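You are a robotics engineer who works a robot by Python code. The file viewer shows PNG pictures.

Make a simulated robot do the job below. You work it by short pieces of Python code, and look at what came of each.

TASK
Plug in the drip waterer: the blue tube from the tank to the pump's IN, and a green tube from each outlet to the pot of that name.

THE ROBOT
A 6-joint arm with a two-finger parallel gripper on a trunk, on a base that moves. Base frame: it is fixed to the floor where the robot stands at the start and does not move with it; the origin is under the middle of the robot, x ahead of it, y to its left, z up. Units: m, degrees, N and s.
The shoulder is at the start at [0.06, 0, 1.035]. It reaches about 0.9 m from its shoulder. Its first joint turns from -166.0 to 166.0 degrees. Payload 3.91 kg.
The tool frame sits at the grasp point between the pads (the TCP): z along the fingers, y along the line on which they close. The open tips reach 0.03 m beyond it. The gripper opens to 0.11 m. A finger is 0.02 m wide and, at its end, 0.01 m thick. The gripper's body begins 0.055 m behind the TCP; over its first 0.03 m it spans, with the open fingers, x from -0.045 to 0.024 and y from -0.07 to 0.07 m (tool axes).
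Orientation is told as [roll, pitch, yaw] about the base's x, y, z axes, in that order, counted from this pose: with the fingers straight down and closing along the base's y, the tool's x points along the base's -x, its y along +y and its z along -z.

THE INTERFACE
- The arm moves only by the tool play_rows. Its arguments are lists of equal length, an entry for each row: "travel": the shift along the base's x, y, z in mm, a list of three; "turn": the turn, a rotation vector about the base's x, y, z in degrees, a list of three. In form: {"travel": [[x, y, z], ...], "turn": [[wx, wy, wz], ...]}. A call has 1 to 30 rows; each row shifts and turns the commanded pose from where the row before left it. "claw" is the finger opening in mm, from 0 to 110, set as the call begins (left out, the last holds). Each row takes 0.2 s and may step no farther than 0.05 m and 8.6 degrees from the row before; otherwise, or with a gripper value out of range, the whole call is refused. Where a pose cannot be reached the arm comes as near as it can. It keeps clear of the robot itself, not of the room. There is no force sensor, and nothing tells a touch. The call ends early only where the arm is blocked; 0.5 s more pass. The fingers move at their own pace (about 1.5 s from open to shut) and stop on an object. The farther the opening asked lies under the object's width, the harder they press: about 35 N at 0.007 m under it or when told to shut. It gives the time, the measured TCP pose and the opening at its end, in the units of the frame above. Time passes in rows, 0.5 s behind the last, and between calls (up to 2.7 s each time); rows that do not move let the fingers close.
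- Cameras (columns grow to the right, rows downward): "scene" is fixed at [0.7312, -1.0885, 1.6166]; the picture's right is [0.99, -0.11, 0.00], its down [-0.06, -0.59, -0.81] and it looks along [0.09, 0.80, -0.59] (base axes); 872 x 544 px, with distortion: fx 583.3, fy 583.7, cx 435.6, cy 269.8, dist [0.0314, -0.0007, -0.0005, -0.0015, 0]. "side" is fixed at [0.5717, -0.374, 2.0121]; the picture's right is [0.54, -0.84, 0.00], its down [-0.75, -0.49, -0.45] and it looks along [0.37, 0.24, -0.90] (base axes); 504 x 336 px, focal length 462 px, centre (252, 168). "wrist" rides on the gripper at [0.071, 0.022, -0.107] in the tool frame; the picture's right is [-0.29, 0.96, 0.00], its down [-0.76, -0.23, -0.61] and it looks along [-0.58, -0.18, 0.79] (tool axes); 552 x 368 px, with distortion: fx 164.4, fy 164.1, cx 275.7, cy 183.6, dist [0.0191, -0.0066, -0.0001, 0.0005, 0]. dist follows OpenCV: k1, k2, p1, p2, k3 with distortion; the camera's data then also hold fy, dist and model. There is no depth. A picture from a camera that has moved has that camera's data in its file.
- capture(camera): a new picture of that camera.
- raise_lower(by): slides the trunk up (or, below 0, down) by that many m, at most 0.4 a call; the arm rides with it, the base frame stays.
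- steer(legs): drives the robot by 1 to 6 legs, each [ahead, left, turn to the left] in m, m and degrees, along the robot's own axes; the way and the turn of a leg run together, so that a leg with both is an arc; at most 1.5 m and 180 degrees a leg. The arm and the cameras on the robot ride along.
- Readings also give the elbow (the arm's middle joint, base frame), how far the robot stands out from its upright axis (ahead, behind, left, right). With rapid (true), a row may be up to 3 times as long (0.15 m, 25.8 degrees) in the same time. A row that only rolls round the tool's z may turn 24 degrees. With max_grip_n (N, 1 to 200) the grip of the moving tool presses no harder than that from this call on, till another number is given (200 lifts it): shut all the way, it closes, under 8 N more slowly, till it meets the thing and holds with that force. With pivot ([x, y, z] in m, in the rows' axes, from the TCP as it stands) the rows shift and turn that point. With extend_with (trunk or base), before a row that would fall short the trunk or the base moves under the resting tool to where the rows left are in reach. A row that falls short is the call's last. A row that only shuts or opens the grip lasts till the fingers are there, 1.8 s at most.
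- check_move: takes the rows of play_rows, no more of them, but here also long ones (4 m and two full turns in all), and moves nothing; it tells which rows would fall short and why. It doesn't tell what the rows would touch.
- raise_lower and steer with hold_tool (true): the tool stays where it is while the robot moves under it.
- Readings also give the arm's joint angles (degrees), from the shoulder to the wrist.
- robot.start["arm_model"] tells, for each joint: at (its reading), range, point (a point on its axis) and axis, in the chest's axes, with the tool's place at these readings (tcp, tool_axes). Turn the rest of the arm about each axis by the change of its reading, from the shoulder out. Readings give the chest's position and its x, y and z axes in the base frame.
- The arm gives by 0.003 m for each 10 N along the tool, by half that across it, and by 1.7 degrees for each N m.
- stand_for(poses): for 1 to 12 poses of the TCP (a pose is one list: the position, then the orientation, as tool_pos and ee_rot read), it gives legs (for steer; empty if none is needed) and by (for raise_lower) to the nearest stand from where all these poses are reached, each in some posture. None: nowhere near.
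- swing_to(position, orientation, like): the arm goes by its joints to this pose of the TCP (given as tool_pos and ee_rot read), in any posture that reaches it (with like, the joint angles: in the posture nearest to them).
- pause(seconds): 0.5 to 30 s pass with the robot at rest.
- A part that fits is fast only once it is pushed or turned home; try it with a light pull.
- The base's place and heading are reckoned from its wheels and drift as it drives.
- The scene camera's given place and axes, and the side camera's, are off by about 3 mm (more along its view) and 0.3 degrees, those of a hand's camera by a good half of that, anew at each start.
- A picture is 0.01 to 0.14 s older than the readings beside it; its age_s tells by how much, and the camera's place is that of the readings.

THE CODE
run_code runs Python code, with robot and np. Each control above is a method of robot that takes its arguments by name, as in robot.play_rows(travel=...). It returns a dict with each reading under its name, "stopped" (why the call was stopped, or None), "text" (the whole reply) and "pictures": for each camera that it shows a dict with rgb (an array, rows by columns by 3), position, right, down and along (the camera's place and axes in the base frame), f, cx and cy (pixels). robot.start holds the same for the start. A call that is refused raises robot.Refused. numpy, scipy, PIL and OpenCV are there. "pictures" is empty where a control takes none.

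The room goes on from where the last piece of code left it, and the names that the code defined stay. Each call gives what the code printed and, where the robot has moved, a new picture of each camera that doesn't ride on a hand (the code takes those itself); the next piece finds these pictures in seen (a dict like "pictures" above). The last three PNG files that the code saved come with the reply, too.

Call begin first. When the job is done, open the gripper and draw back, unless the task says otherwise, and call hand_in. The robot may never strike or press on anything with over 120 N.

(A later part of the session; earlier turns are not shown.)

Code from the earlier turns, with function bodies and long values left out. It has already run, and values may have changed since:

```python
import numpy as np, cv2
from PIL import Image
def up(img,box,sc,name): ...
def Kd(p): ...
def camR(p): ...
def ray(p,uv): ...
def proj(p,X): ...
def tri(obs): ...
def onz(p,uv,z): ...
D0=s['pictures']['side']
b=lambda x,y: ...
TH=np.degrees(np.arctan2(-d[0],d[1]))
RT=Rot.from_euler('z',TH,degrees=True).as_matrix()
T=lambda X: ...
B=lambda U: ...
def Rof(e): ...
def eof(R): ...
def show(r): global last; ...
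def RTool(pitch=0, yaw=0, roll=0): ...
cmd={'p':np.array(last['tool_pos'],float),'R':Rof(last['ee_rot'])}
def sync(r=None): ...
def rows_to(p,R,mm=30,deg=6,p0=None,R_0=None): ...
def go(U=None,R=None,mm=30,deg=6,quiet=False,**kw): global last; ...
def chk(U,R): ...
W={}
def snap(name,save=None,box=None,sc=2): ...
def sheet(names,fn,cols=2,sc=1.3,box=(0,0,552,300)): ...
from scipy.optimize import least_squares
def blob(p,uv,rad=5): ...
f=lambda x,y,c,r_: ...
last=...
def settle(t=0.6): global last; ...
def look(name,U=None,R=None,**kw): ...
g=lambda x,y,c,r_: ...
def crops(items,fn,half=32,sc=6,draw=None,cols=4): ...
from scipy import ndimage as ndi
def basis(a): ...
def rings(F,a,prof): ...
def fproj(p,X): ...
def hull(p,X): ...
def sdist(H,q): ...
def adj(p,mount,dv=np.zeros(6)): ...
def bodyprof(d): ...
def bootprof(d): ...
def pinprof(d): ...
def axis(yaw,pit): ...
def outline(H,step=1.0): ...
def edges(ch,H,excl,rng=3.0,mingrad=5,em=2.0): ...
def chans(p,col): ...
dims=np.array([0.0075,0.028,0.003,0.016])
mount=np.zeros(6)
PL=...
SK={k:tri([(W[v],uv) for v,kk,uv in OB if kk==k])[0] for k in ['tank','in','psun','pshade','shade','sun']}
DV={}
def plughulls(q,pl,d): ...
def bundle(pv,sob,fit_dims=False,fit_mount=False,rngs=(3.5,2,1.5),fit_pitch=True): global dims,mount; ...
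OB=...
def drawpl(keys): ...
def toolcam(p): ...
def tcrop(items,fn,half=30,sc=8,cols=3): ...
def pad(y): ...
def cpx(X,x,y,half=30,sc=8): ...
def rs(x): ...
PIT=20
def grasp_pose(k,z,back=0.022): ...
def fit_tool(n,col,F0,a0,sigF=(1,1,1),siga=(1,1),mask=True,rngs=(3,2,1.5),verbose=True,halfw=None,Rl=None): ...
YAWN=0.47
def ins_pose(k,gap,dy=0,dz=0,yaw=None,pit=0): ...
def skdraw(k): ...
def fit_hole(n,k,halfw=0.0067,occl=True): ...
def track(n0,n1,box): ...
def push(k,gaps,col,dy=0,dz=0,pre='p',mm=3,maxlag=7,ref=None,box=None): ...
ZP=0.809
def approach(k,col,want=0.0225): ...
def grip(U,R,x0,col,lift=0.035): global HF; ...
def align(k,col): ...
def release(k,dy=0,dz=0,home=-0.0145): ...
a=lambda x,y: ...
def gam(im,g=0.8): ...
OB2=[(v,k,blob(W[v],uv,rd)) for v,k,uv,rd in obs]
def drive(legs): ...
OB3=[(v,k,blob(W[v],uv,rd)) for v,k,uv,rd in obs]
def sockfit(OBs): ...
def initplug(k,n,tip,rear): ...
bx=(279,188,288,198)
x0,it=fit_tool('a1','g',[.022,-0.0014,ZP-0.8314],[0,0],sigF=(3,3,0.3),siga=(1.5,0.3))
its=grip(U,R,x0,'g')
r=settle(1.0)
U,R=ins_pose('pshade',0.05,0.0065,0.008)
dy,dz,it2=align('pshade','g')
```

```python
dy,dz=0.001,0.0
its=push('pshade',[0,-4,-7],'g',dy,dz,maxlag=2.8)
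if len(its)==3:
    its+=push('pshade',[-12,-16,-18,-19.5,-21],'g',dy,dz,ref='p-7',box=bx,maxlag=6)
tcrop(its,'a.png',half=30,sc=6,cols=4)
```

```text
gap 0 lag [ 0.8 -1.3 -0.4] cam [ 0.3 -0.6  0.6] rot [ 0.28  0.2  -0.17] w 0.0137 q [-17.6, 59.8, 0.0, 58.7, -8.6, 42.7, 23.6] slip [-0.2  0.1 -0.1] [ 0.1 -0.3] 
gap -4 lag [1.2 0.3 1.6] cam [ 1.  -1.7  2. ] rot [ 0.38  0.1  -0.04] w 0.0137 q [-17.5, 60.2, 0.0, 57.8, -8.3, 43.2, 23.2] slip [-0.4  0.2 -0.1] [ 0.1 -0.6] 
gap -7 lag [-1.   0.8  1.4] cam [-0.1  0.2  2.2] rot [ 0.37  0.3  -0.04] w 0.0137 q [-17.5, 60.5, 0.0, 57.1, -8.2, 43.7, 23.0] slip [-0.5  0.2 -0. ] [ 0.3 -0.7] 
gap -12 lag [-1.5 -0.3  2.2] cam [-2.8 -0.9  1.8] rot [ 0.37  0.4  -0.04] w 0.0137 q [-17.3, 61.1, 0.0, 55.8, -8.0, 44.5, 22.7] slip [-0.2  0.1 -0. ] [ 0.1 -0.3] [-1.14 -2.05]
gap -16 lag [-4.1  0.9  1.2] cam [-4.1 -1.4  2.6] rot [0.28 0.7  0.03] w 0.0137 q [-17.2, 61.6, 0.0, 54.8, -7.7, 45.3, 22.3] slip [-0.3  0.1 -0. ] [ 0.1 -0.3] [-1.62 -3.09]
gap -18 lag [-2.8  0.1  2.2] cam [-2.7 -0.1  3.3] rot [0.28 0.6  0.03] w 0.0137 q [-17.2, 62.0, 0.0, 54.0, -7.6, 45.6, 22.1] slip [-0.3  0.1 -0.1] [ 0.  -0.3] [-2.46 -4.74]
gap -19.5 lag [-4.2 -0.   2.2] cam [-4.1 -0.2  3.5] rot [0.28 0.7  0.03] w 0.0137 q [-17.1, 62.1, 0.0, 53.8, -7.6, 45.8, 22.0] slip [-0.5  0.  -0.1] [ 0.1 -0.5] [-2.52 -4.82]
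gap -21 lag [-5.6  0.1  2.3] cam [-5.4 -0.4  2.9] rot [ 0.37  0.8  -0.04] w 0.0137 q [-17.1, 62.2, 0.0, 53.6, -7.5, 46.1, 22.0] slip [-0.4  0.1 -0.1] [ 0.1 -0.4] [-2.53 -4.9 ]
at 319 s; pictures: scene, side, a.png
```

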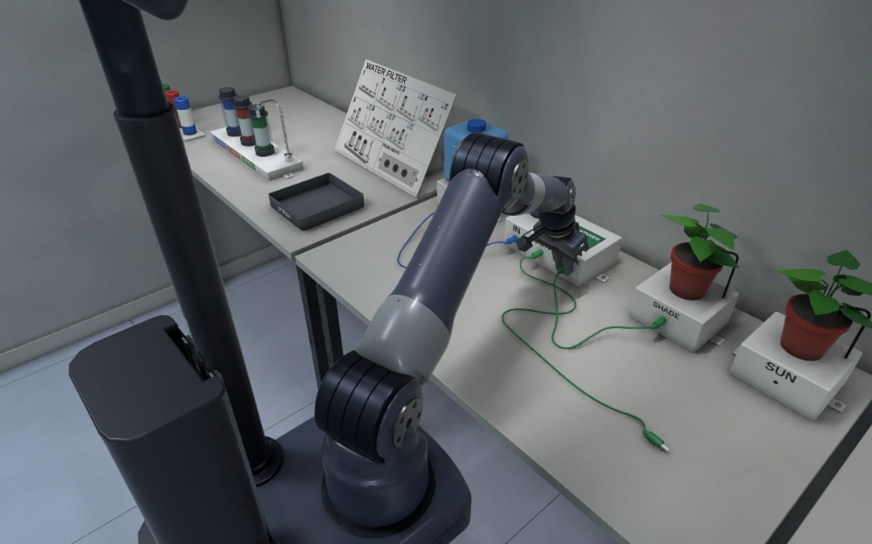

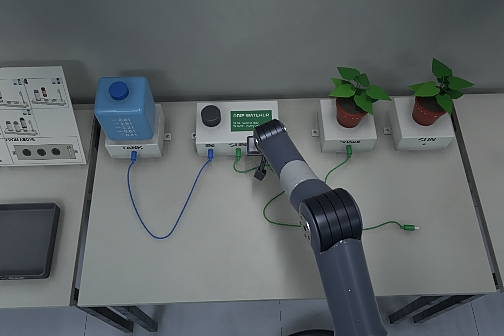

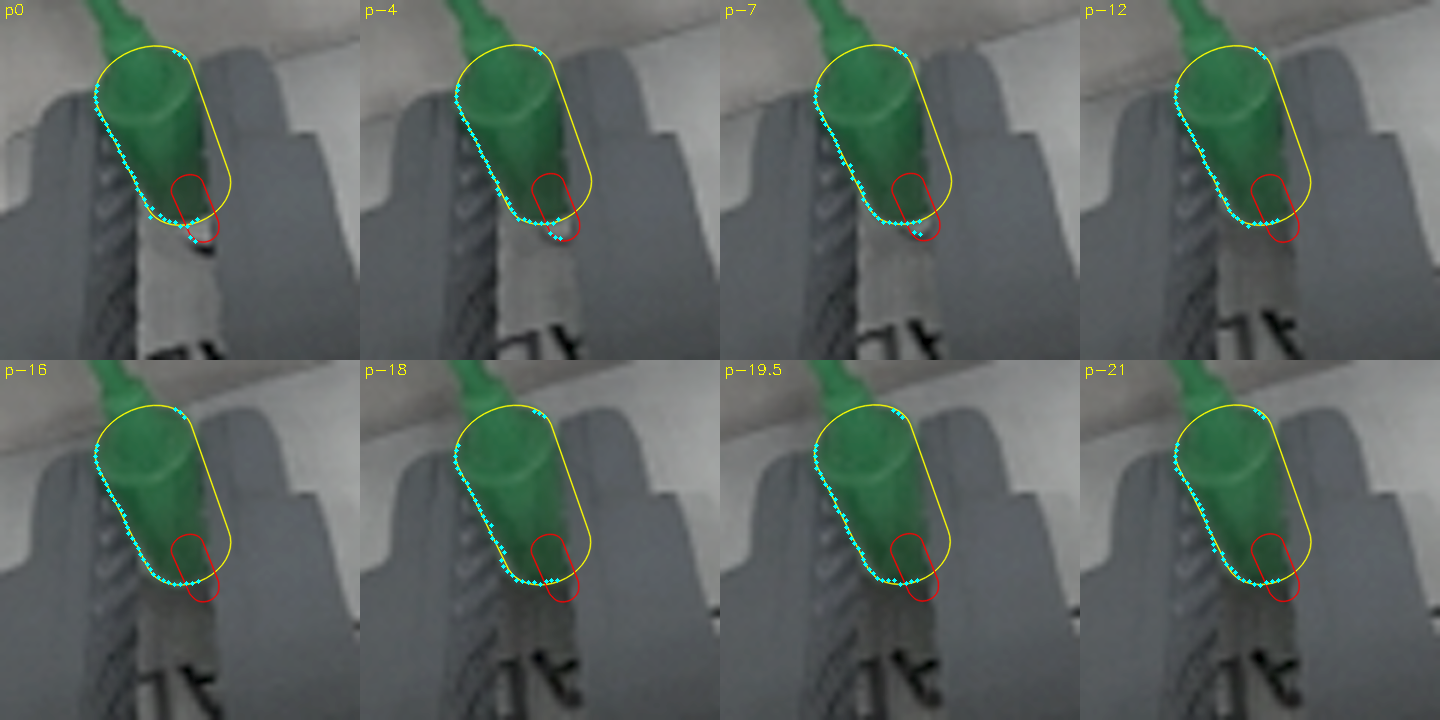

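```python
its=push('pshade',[-15.5,-13.3],'g',dy,dz+0.001,ref='p-7',box=bx,pre='q')
release('pshade',dy,dz+0.0005,home=-0.015)
look('c6',[0.81,-0.70,0.91],RTool(22,0),claw=100)
go([0.78,-1.00,0.91],RTool(25,0),quiet=True)
look('k1',[0.81,-1.12,0.885],RTool(25,0))
look('k2',[0.80,-1.19,0.89],RTool(25,0))
look('h1',[0.715,-1.08,0.885],RTool(15,-20),claw=28)
look('h2',[0.665,-1.11,0.88],RTool(18,-92))
sheet(['c6','k1','k2','h1','h2'],'a.png',sc=2,box=(100,0,460,260))
```

```text
gap -15.5 lag [-0.3  0.1  1.1] cam [-0.6 -1.4  0.9] rot [ 0.47  0.5  -0.11] w 0.0137 q [-17.2, 61.7, 0.0, 54.5, -7.8, 45.1, 22.3] slip [-0.5  0.1 -0.1] [ 0.  -0.3] [-2.45 -4.65]
gap -13.3 lag [1.7 0.1 0.9] cam [ 1.7 -0.4 -0.8] rot [ 0.28 -0.1  -0.17] w 0.0137 q [-17.3, 61.5, 0.0, 55.0, -8.1, 44.4, 22.7] slip [-0.5  0.  -0.1] [ 0.  -0.5] [-2.47 -4.53]
t 322.9 stop None T [ 0.888  -0.6828  0.8641] rot [  0.7    -20.       0.0941] w 0.0296 q [-17.1, 61.6, 0.0, 54.8, -7.6, 44.4, 22.2]
t 324.8 stop None T [ 0.868  -0.6839  0.907 ] rot [  0.7    -20.       0.0941] w 0.0296 q [-17.7, 55.1, 0.0, 59.7, -7.7, 46.2, 22.6]
   err mm [ 1.1824 -1.2258  0.5122] deg [ 0.6578  0.0032 -0.1364]
c6 t 326.5 stop None T [ 0.8113 -0.7009  0.912 ] rot [  0.4    -21.9     -0.6059] w 0.0999 q [-18.3, 46.4, 0.0, 76.1, -11.3, 37.1, 27.5]
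k1 t 331.3 stop None T [ 0.8089 -1.1211  0.8867] rot [  0.8    -25.      -0.3059] w 0.0999 q [29.2, 52.2, 0.0, 71.1, 20.6, 36.4, -42.6]
k2 t 333.4 stop None T [ 0.8002 -1.189   0.8912] rot [  0.8    -25.      -0.3059] w 0.0999 q [35.8, 55.4, 0.0, 63.7, 21.8, 42.3, -48.5]
h1 t 336.2 stop None T [ 0.7147 -1.0813  0.8862] rot [  0.4    -14.9    -20.4059] w 0.0287 q [26.0, 41.9, 0.0, 88.8, 2.8, 34.6, -7.0]
h2 t 339.8 stop None T [ 0.6663 -1.1103  0.8816] rot [  0.3    -17.8    -92.3059] w 0.0287 q [24.2, 42.1, 0.0, 90.1, -24.1, 43.4, 85.9]
at 340 s; pictures: scene, side, a.png
```

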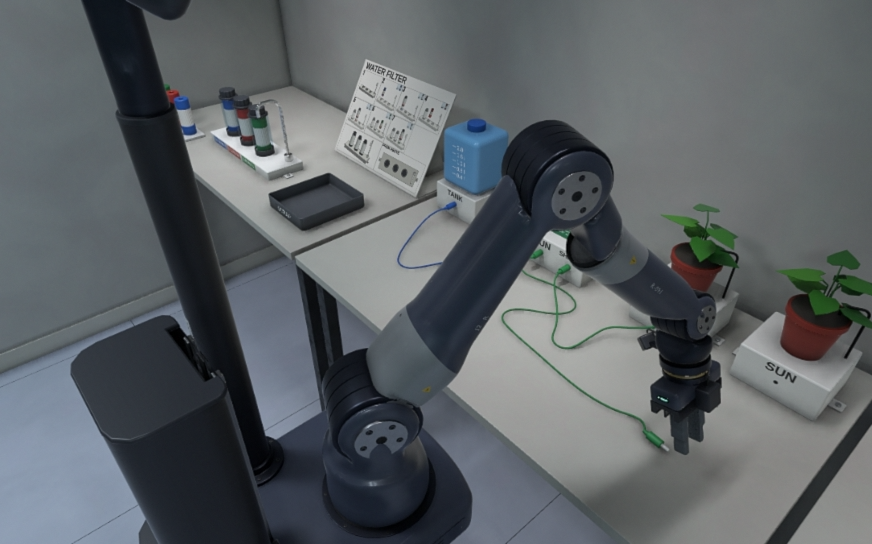

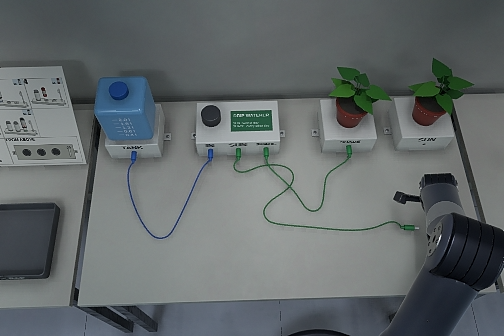

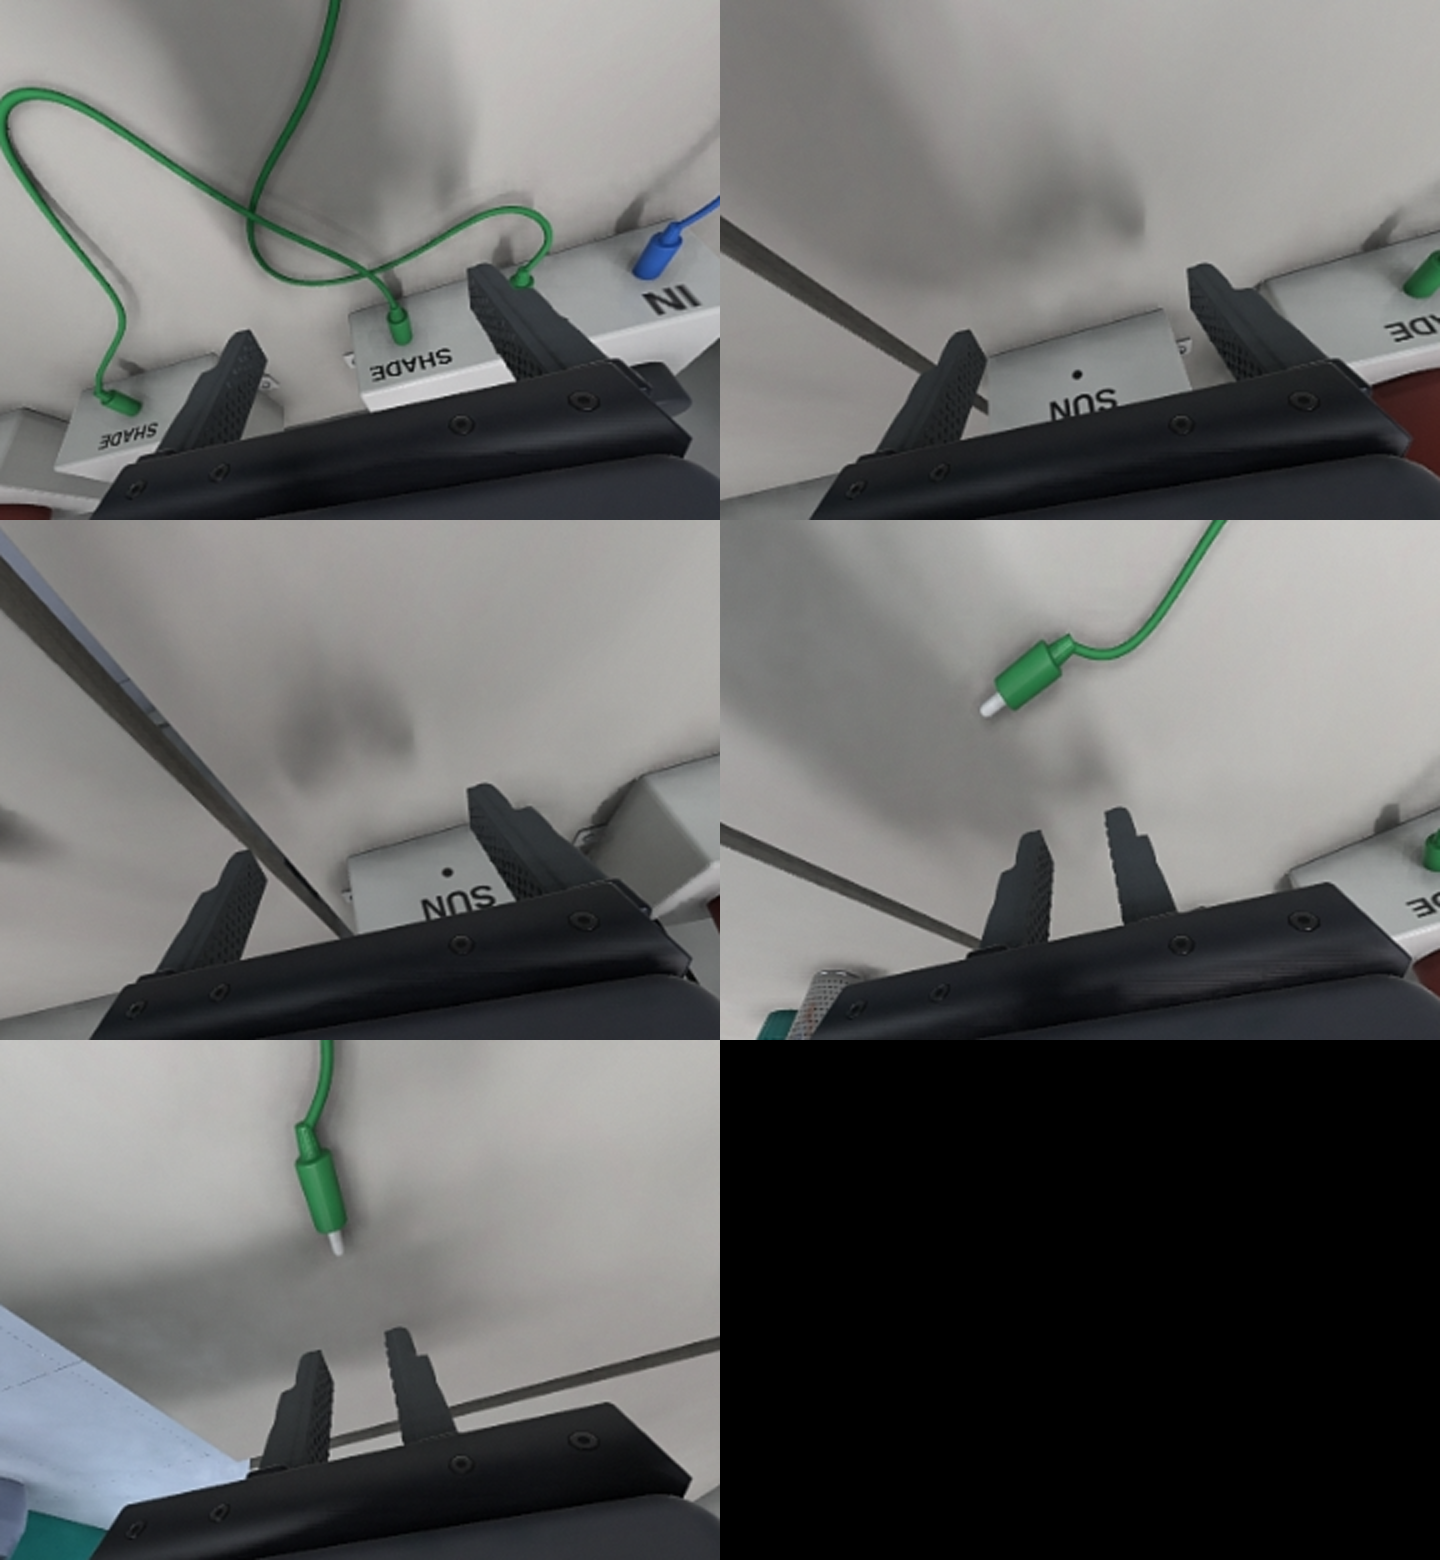

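```python
cmd['p']=cmd['p']+np.array([0,0,0.0012]);cmd['R']=Rof(last['ee_rot'])
DV.clear()
sockfit([('k1','sun',blob(W['k1'],g(1077,374,1,0),5)),('k2','sun',blob(W['k2'],g(447,872,0,1),5))])
initplug('g2','h2',(100+339/2,(1254-1040)/2),(100+304/2,(1125-1040)/2))
bundle([(v,'g2') for v in['h1','h2']],[],rngs=(4,3,2,1.5))
U,R,x0,its=approach('g2','g',want=0.023);tcrop(its,'a.png')
```

```text
sun [ 0.9132 -1.1439  0.8403] moved [ 1.2113 -3.8331 -0.0206] [-0.3  0.3  0.4 -0.1 -0. ]
g2 [ 0.67   -1.0824  0.809 ] -95.42110168157986 0.04971482171174498
rms edge 0.17 223 sock 0.0 dims [ 7.1428 25.3284  2.6752 14.1063] mount [-2.2576  0.6879 -0.0198] [0.0747 0.031  0.0578]
g2 [ 0.6706 -1.0815  0.8084] [-94.5565   1.3817]
a0 t 342.3 stop None T [ 0.6735 -1.0592  0.8359] rot [  0.4    -20.     -94.6059] w 0.0287 q [16.6, 47.0, 0.0, 92.5, -31.0, 40.4, 102.7]
a0 F [ 21.4355  -3.1303 -28.5297] ang [-0.281  -0.0184] n 67 8 rms 0.28
a1 t 343.9 stop None T [ 0.6718 -1.0575  0.8317] rot [  0.4    -20.     -94.6059] w 0.0284 q [16.4, 47.5, 0.0, 92.8, -31.6, 39.7, 103.6]
a1 F [ 22.7116  -1.4973 -22.7628] ang [-0.0959 -0.0206] n 67 5 rms 0.25
at 344 s; pictures: scene, side, a.png
```

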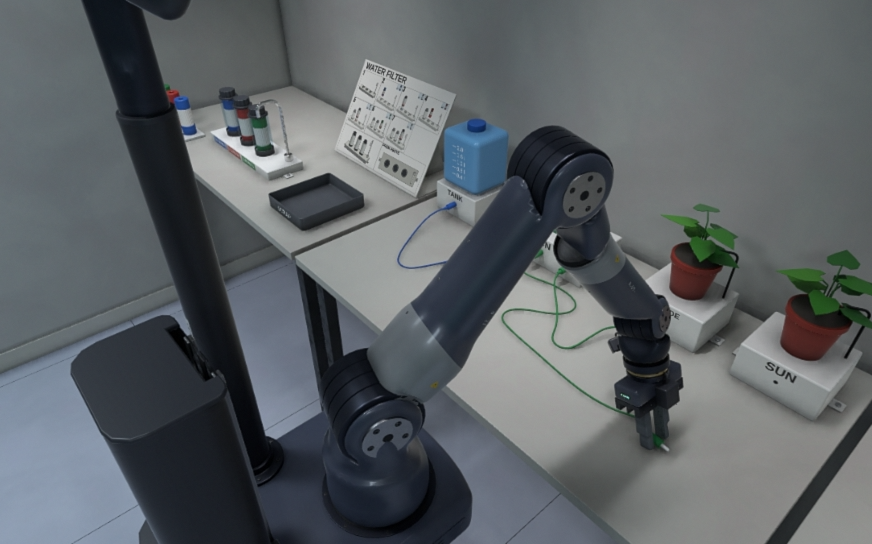

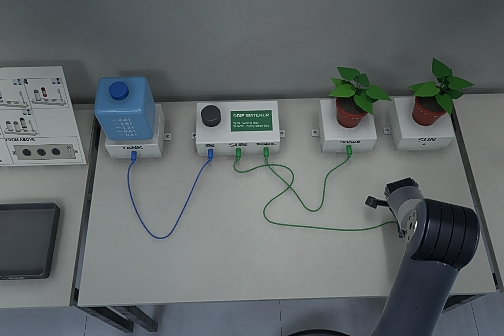

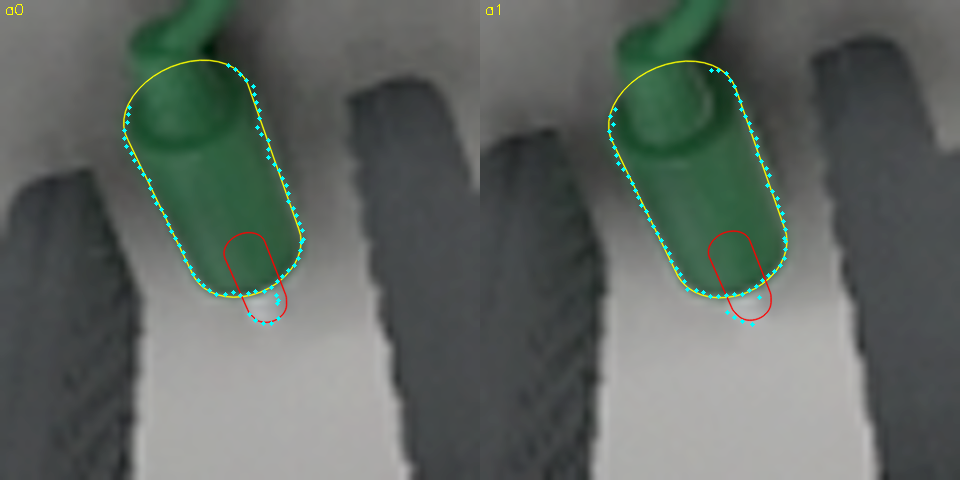

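```python
its=grip(U,R,x0,'g')
go([0.73,-1.12,0.875],RTool(PIT,-45),mm=15,deg=5)
U,R=ins_pose('sun',0.06,0.0065,0.005);go(U,R,mm=15,deg=5)
dy,dz,it2=align('sun','g');tcrop(it2,'a.png',half=24,sc=10)
up(robot.capture(camera='scene')['pictures']['scene']['rgb'],(680,230,872,430),4.5,'b.png')
```

```text
d1 t 345.3 stop None T [ 0.6721 -1.0577  0.8316] rot [  0.1    -20.     -94.6059] w 0.0138 q [16.3, 47.7, 0.0, 92.5, -31.4, 40.1, 103.4]
d1 F [ 22.9308  -1.4996 -22.7831] ang [-0.164 -0.033] n 36 3 rms 0.27
d2 t 347.1 stop None T [ 0.6733 -1.0564  0.8665] rot [  0.2    -20.1    -94.5059] w 0.0138 q [16.2, 43.2, 0.0, 92.2, -28.8, 44.2, 99.9]
d2 F [ 23.0164  -1.3485 -22.9395] ang [ 0.0619 -0.2387] n 36 3 rms 0.32
t 349.6 stop None T [ 0.7302 -1.1194  0.8756] rot [ -0.1    -20.1    -44.9059] w 0.0138 q [25.9, 45.5, 0.0, 85.6, -13.2, 30.5, 30.2]
   err mm [0.1533 0.6451 0.6   ] deg [-0.1371 -0.0044  0.0599]
t 352.1 stop None T [ 0.8154 -1.1364  0.8675] rot [  0.3    -20.1      0.2941] w 0.0138 q [29.4, 56.8, 0.0, 64.1, 14.5, 42.4, -38.2]
   err mm [-0.633   0.4495 -0.7263] deg [ 0.2825 -0.0981 -0.073 ]
i0 t 354.1 stop None T [ 0.8499 -1.1355  0.8628] rot [  0.3    -20.1      0.1941] w 0.0138 q [27.7, 61.4, 0.0, 55.7, 12.9, 45.7, -34.7]
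i0 hole-tip pred [25.5321 -7.0219  0.6928] seen [25.5321 -7.4319  1.9091] n 9
i0 F [ 22.974   -0.9911 -22.9831] ang [ 0.3389 -0.4524] n 34 2 rms 0.26
i1 t 355.8 stop None T [ 0.8643 -1.1387  0.8651] rot [  0.3    -20.1      0.1941] w 0.0138 q [27.5, 63.3, 0.0, 51.4, 12.3, 48.0, -33.7]
i1 hole-tip pred [12.1239 -3.6708 -1.1467] seen [12.1239 -3.463   0.0361] n 8
i2 t 357.6 stop None T [ 0.8711 -1.1426  0.8656] rot [  0.3    -20.1      0.1941] w 0.0138 q [27.5, 64.4, 0.0, 49.0, 12.1, 49.2, -33.4]
few edges
i2 hole-tip pred [ 5.7745  0.5095 -1.71  ] seen [ 5.7745  0.5095 -1.71  ] n 1
dy,dz -0.2764365518906796 1.3616419142909268
at 358 s; pictures: scene, side, a.png, b.png
```

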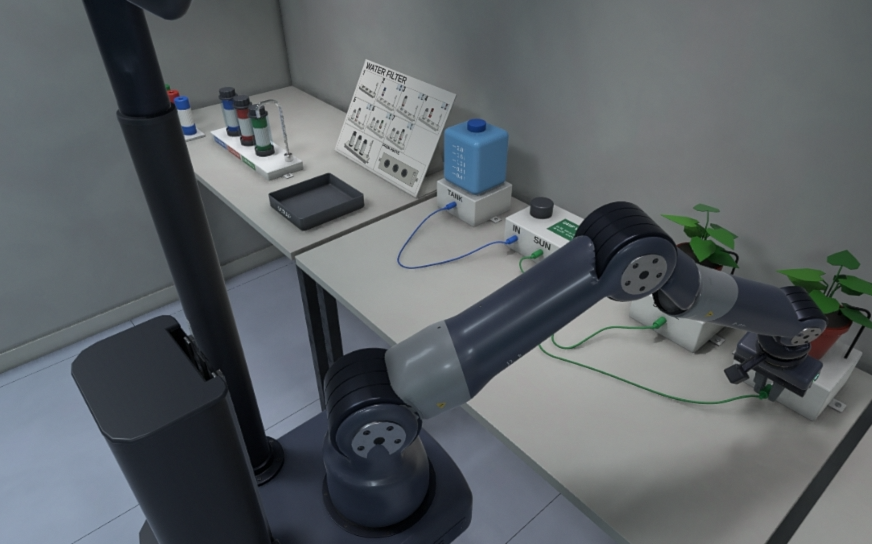

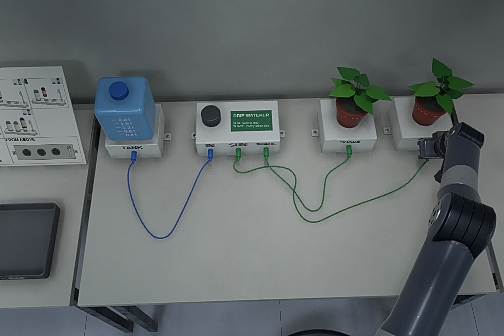

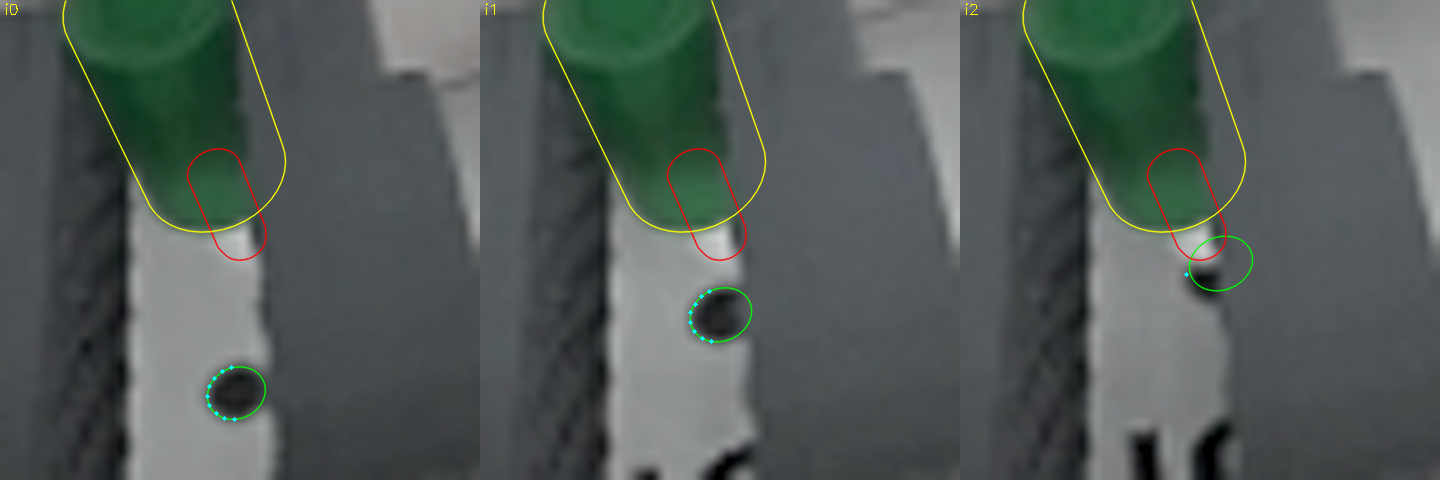

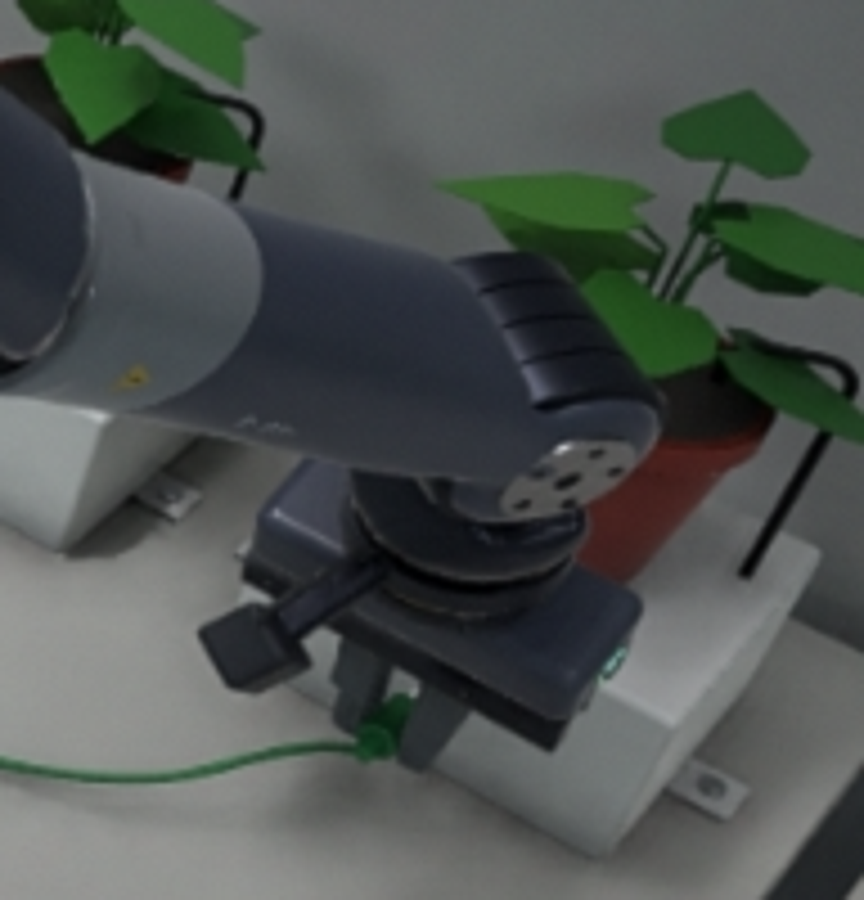

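```python
dy,dz=-0.0003,0.0005
its=push('sun',[0,-4,-7],'g',dy,dz,maxlag=2.8)
if len(its)==3:
    its+=push('sun',[-12,-16,-18,-19.5,-21],'g',dy,dz,ref='p-7',box=bx,maxlag=6)
tcrop(its,'a.png',half=30,sc=6,cols=4)
```

```text
gap 0 lag [ 0.2  0.6 -0.2] cam [ 0.   0.1 -0.2] rot [ 0.28 -0.1  -0.17] w 0.0138 q [27.2, 65.2, 0.0, 47.4, 11.9, 49.9, -32.9] slip [ 0.1  0.3 -0. ] [ 0.2 -0.1] 
gap -4 lag [-0.6  0.3 -0.4] cam [-1.9 -0.1  0. ] rot [ 0.28 -0.1  -0.07] w 0.0138 q [27.1, 65.8, 0.0, 46.4, 11.9, 50.4, -32.8] slip [ 0.2  0.1 -0. ] [ 0. -0.] 
gap -7 lag [-3.   0.6  0.2] cam [-3.2  0.3  0.1] rot [ 0.28  0.   -0.17] w 0.0138 q [27.0, 66.1, 0.0, 45.8, 11.7, 50.8, -32.5] slip [ 0.1  0.3 -0. ] [ 0.2 -0.4] 
halt
gap -12 lag [-3.1  0.4  1. ] cam [-3.9  0.9 -0.6] rot [ 0.28  0.1  -0.17] w 0.0138 q [26.8, 66.8, 0.0, 44.3, 11.4, 51.6, -32.0] slip [0.  0.2 0. ] [ 0.2 -0.2] [-1.03 -1.98]
gap -16 lag [-5.1  2.   0.7] cam [-5.9  0.4  0.3] rot [ 0.28  0.4  -0.17] w 0.0138 q [26.7, 67.3, 0.0, 43.1, 11.1, 52.5, -31.6] slip [ 0.1  0.2 -0. ] [ 0.1 -0.2] [-1.54 -2.92]
gap -18 lag [-5.   0.1 -0.3] cam [-5.   1.2  0.3] rot [ 0.28  0.4  -0.17] w 0.0138 q [26.6, 67.7, 0.0, 42.3, 10.9, 52.8, -31.3] slip [ 0.2  0.1 -0. ] [ 0.2 -0.2] [-2.46 -4.42]
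gap -19.5 lag [-5.2  0.6  0.5] cam [-4.1  0.5  1.2] rot [ 0.28  0.4  -0.07] w 0.0138 q [26.5, 68.0, 0.0, 41.8, 10.9, 53.1, -31.2] slip [ 0.1  0.1 -0. ] [ 0.  -0.2] [-2.76 -5.12]
gap -21 lag [-6.6  0.6  0.5] cam [-5.7 -0.   0.2] rot [ 0.28  0.5  -0.07] w 0.0138 q [26.5, 68.1, 0.0, 41.4, 10.8, 53.4, -31.2] slip [0.2 0.1 0. ] [0.1 0. ] [-2.72 -5.19]
halt
at 367 s; pictures: scene, side, a.png
```

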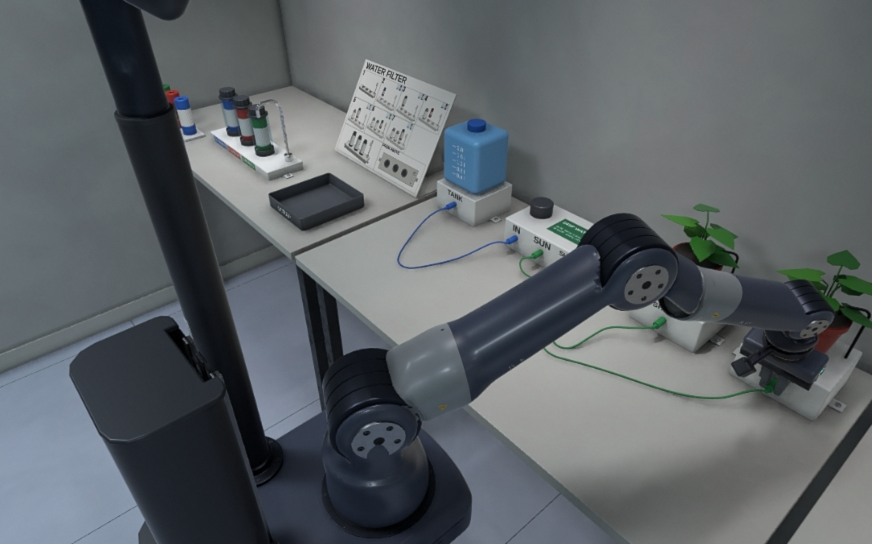

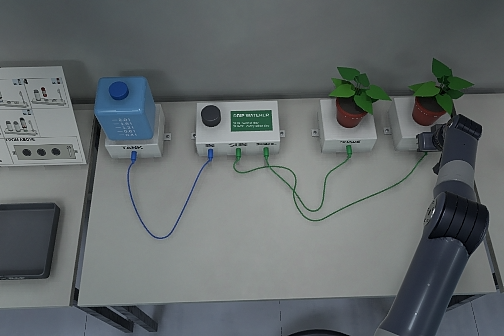

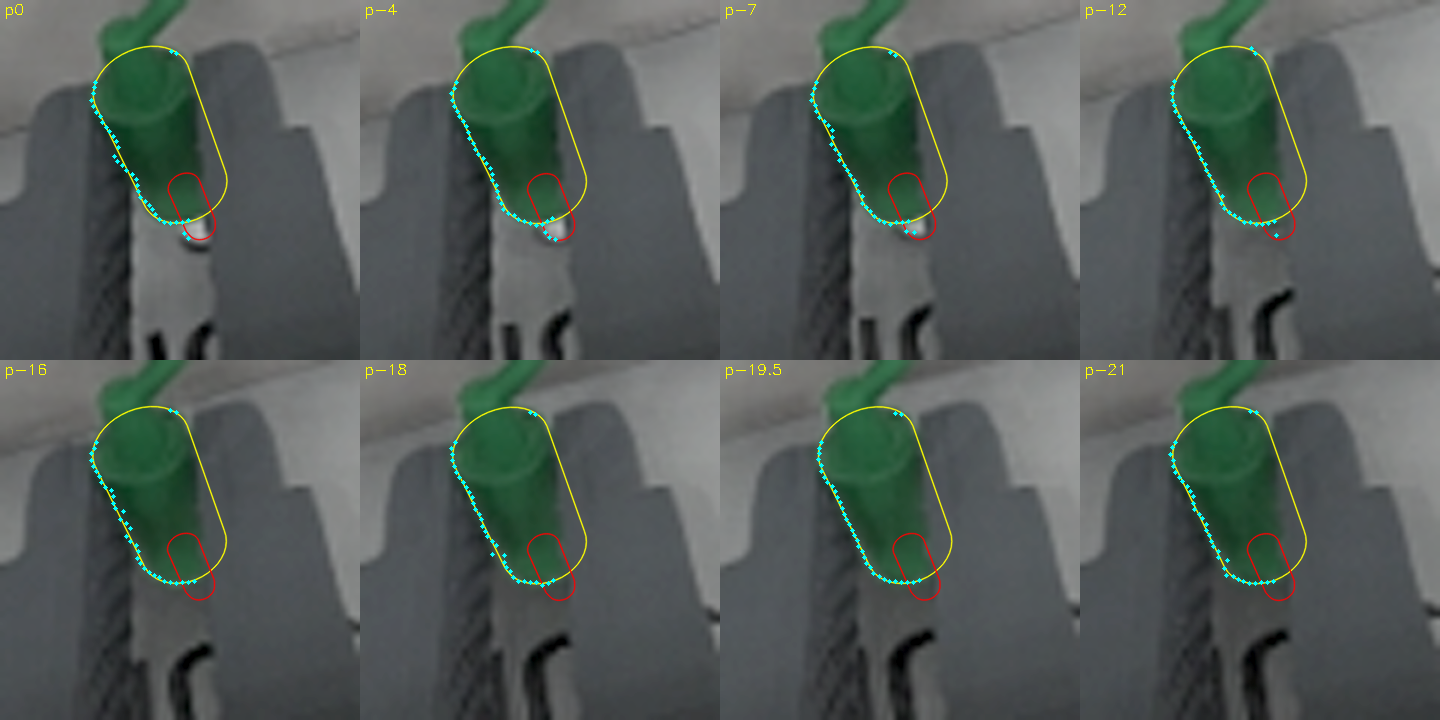

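```python
its=push('sun',[-15,-12.7],'g',dy+0.0004,dz+0.0003,ref='p-7',box=bx,pre='q')
release('sun',dy+0.0004,dz-0.0005,home=-0.0148)
look('c7',[0.81,-1.14,0.90],RTool(25,0),claw=100)
go([0.66,-0.98,1.03],RTool(20,0),claw=110)
settle();snap('fin','b.png',sc=2.5)
# seat check: align the label between a view with the bare hole and a view with the plug in
def ortho(q,C,ext=(-.035,.035,.006,.032),res=0.0004):
    ys=np.arange(ext[0],ext[1],res);zs=np.arange(ext[2],ext[3],res);Y,Z=np.meshgrid(ys,zs)
    e=RT@np.array([-np.sin(np.radians(YAWN)),np.cos(np.radians(YAWN)),0])
    X=C+Y.ravel()[:,None]*e+Z.ravel()[:,None]*np.array([0,0,1.]);uv=fproj(q,X)
    return ndi.map_coordinates(q['rgb'].astype(float).mean(2),[uv[:,1],uv[:,0]],order=3).reshape(Y.shape)
def onface(q,uv,C):
    o,v=ray(q,uv);n=axis(np.radians(YAWN),0);return o+v*((C-o)@n)/(v@n)
def seat(k,ref,refuv,tgt,C,col,ext):
    qr=adj(W[ref],mount);qt=adj(W[tgt],mount);Cr=onface(qr,refuv,C)
    nz=lambda a:(lambda z:z/z.std())(ndi.gaussian_filter(a,1.5)-ndi.gaussian_filter(a,14))
    A=nz(ortho(qr,Cr,ext));e=RT@np.array([0,1.,0])
    fn=lambda d:(nz(ortho(qt,Cr+e*d[0]*1e-3+np.array([0,0,d[1]*1e-3]),ext))-A).ravel()
    b0=min(((fn([i,j])**2).mean(),i,j) for i in range(-6,7,2) for j in range(-4,5,2))
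    so=least_squares(fn,[b0[1]+.1,b0[2]+.1],diff_step=1e-2);Ct=Cr+e*so.x[0]*1e-3+np.array([0,0,so.x[1]*1e-3])
    a_=axis(np.radians(YAWN),0);c,w=chans(W[tgt],col);gp=0
    for rng in(2.5,1.5):
        Hh=lambda gp,pr:hull(qt,rings(Ct-a_*gp,a_,pr(dims)))
        eb=edges(c,Hh(gp,bodyprof),[Hh(gp,bootprof)],rng)
        gp=least_squares(lambda z:sdist(Hh(z[0],bodyprof),eb),[gp],x_scale=1e-3,loss='soft_l1',f_scale=.4).x[0]
    print(k,tgt,'shift',so.x.round(1),'mismatch',(so.fun**2).mean().round(2),'gap mm',round(gp*1000,2))
uvof=lambda OBs,v,k:[o[2] for o in OBs if o[0]==v and o[1]==k][0]
seat('tank','v5',uvof(OB,'v5','tank'),'c1',SK['tank'],'b',(-.03,.03,.011,.032))
seat('in','v2',uvof(OB,'v2','in'),'z1',B([0.908,-0.522,0.8403]),'b',(-.016,.016,.011,.032))
seat('psun','c3',blob(W['c3'],(150+478/3.5,60+395/3.5),5),'c5',SK['psun'],'g',(-.025,.025,.011,.032))
seat('pshade','w5',uvof(OB2,'w5','pshade'),'c6',SK['pshade'],'g',(-.03,.03,.011,.03))
seat('shade','x3',uvof(OB3,'x3','shade'),'c4',SK['shade'],'g',(-.03,.03,.011,.03))
seat('sun','k1',blob(W['k1'],g(1077,374,1,0),5),'c7',SK['sun'],'g',(-.025,.025,.011,.026))
```

```text
gap -15 lag [-0.7  0.3 -0. ] cam [-1.4 -0.2  0.7] rot [ 0.19 -0.1  -0.21] w 0.0138 q [26.6, 67.5, 0.0, 42.7, 11.1, 52.2, -31.5] slip [0.1 0.1 0. ] [ 0.1 -0.1] [-2.82 -4.9 ]
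gap -12.7 lag [ 1.3  0.4 -0.2] cam [ 1.2  0.1 -0.1] rot [ 0.19 -0.4  -0.21] w 0.0138 q [26.7, 67.1, 0.0, 43.5, 11.5, 51.4, -31.8] slip [0.1 0.2 0. ] [ 0.2 -0.2] [-2.75 -4.8 ]
t 370.6 stop None T [ 0.8903 -1.1418  0.8641] rot [  0.     -20.1      0.1941] w 0.0296 q [26.5, 67.2, 0.0, 43.3, 11.2, 51.8, -31.4]
t 372.5 stop None T [ 0.8699 -1.142   0.9067] rot [  0.1    -20.1     -0.0059] w 0.0296 q [27.4, 60.9, 0.0, 48.3, 11.3, 53.3, -32.0]
   err mm [-0.5562  0.7868  0.1876] deg [ 0.0943 -0.0996 -0.4416]
c7 t 374.2 stop None T [ 0.81   -1.1392  0.8995] rot [  0.1    -24.8     -0.2059] w 0.0999 q [30.6, 51.9, 0.0, 68.5, 19.3, 39.3, -42.4]
t 376.9 stop None T [ 0.6619 -0.9809  1.0294] rot [  0.1    -19.7     -0.1059] w 0.1103 q [19.1, 15.3, 0.0, 100.3, 8.7, 45.8, -23.2]
   err mm [ 1.8646 -0.9138 -0.6   ] deg [ 0.0943  0.2999 -0.0719]
tank c1 shift [-0.7  0.1] mismatch 0.02 gap mm 0.84
in z1 shift [3.1 1. ] mismatch 0.03 gap mm 0.02
psun c5 shift [2.5 0.6] mismatch 0.02 gap mm 0.42
pshade c6 shift [-0.1 -1.1] mismatch 0.08 gap mm 0.35
shade c4 shift [ 0.3 -1.5] mismatch 0.08 gap mm 0.54
sun c7 shift [-0.7  1.2] mismatch 0.02 gap mm 0.95
at 378 s; pictures: scene, side, b.png
```

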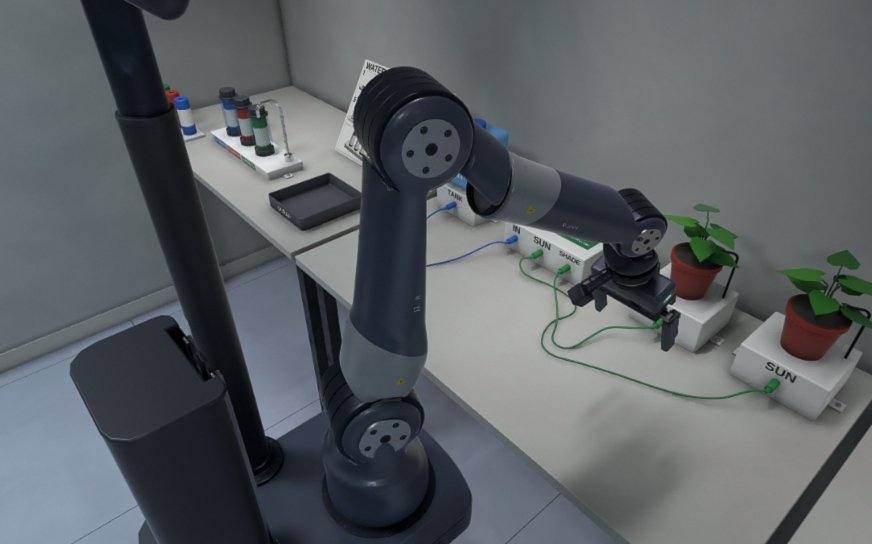

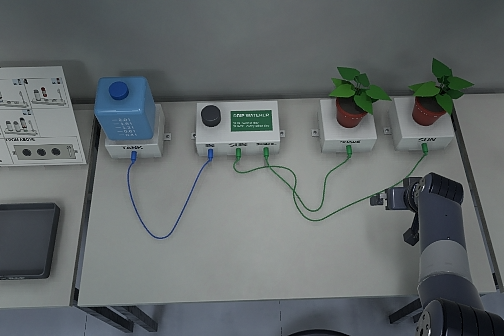

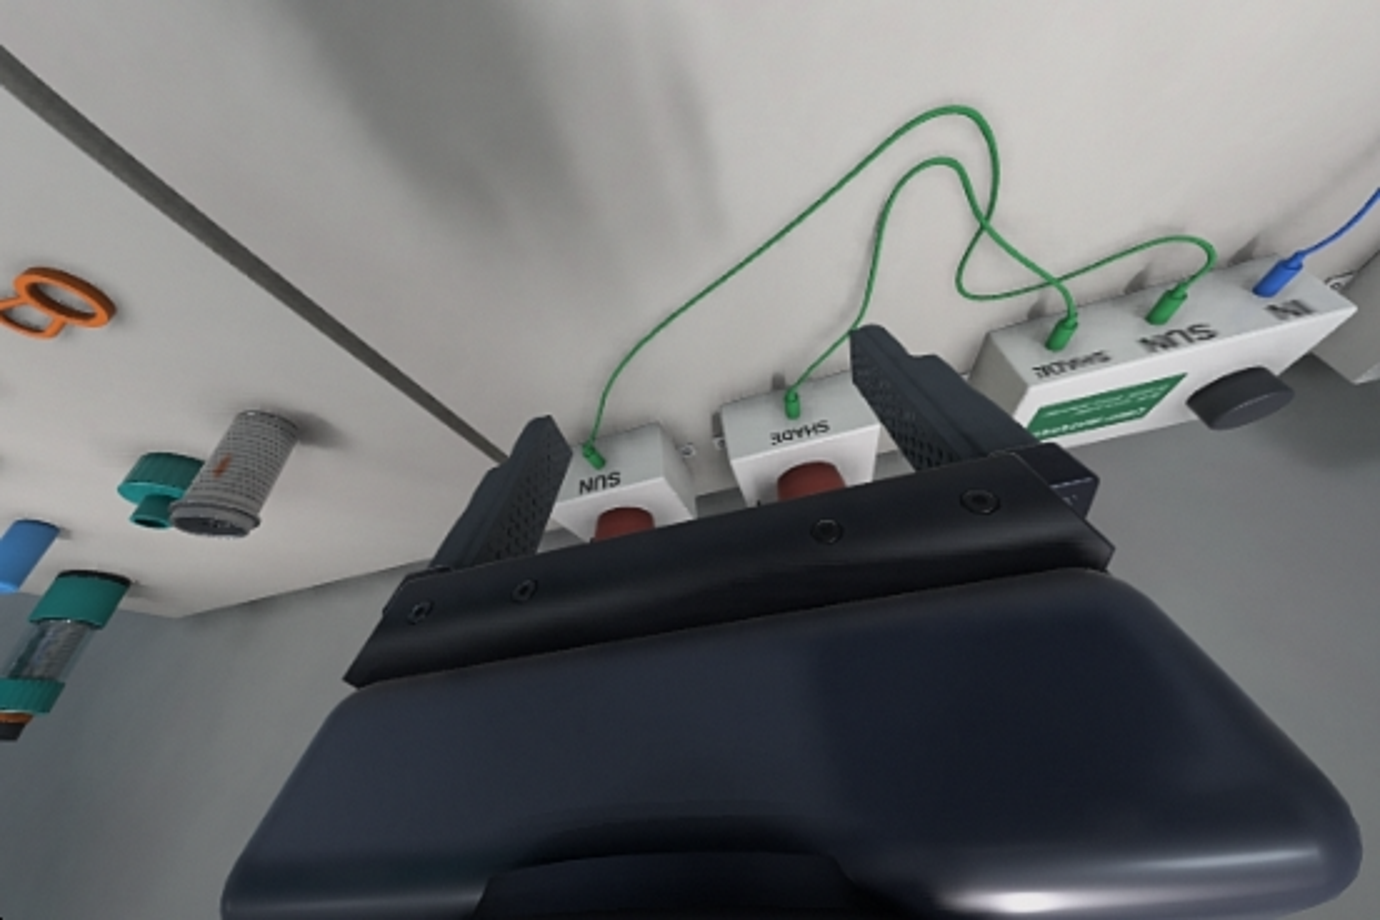

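```python
go([0.55,-0.95,1.12],RTool(5,0))
drive([[-0.12,0.12,0]])
settle(2)
sd=robot.capture(camera='side')['pictures']['side'];sc_=robot.capture(camera='scene')['pictures']['scene']
Image.fromarray(np.vstack([cv2.resize(np.ascontiguousarray(p['rgb'][45:260,0:504]),None,fx=2.7,fy=2.7,interpolation=cv2.INTER_CUBIC) for p in(D0,sd)])).save('a.png')
```

```text
t 379.0 stop None T [ 0.5509 -0.9494  1.118 ] rot [-0.2    -5.2    -0.2059] w 0.1103 q [16.8, -1.3, 0.0, 99.3, 1.4, 77.0, -16.0]
   err mm [ 0.8905  0.5954 -2.    ] deg [-0.1996 -0.1996 -0.2236]
t 381.7 stop None T [ 0.4282 -0.8312  1.117 ] rot [ 0.     -4.9    -0.1059] w 0.1103 q [16.7, -1.2, 0.0, 99.2, 1.4, 77.1, -16.0]
base [ 0.0673 -0.7528  0.    ] 1.094144813112436 [0.397, 0.296, 0.296, 0.296]
at 384 s; pictures: scene, side, a.png
```

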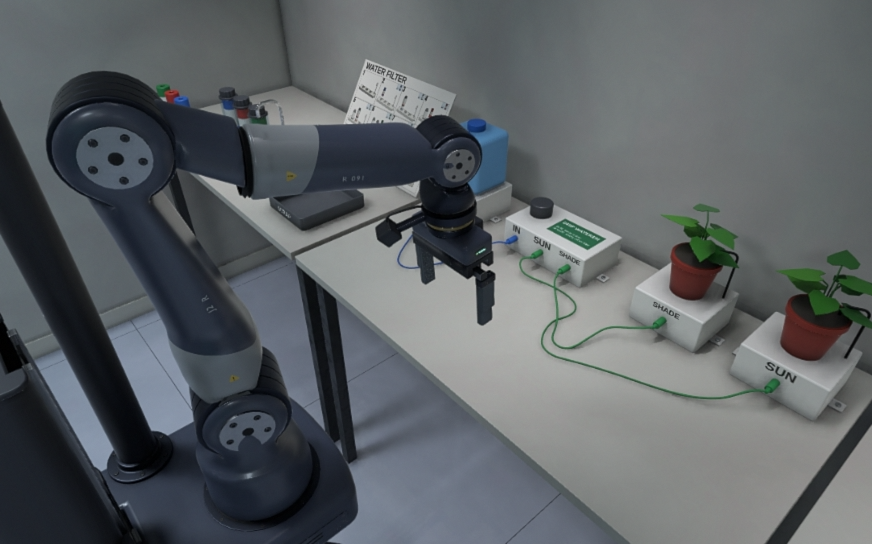

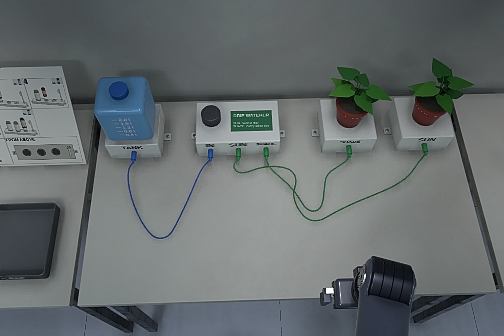

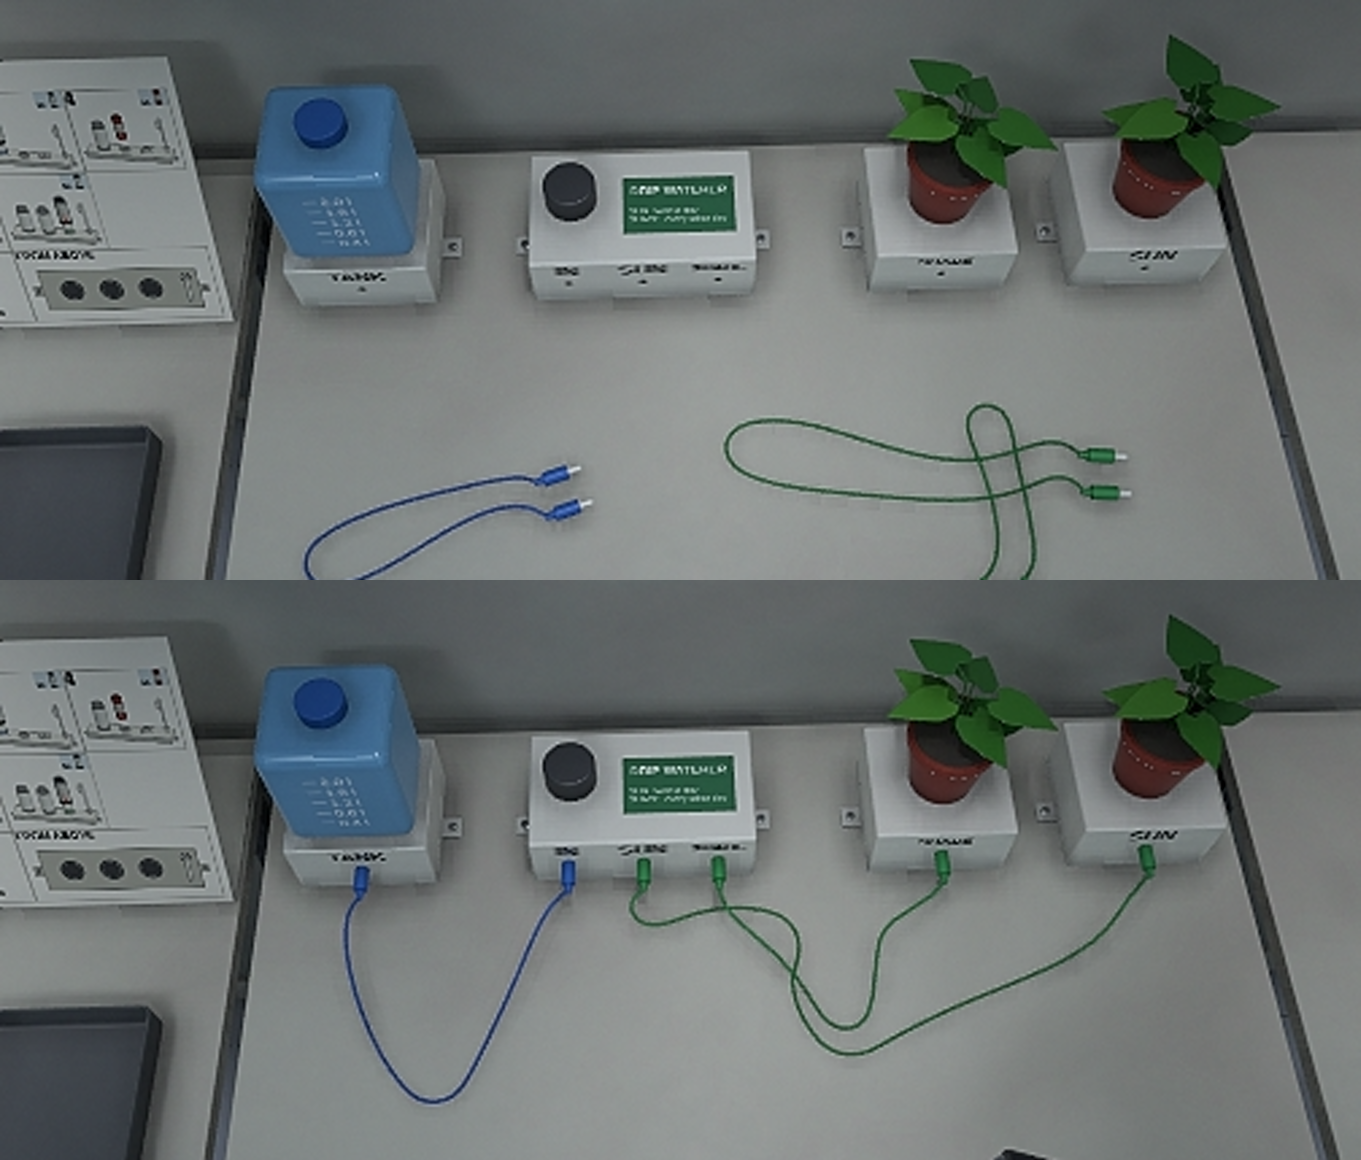

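Request:
hand_in()

```text
Handed in.
```

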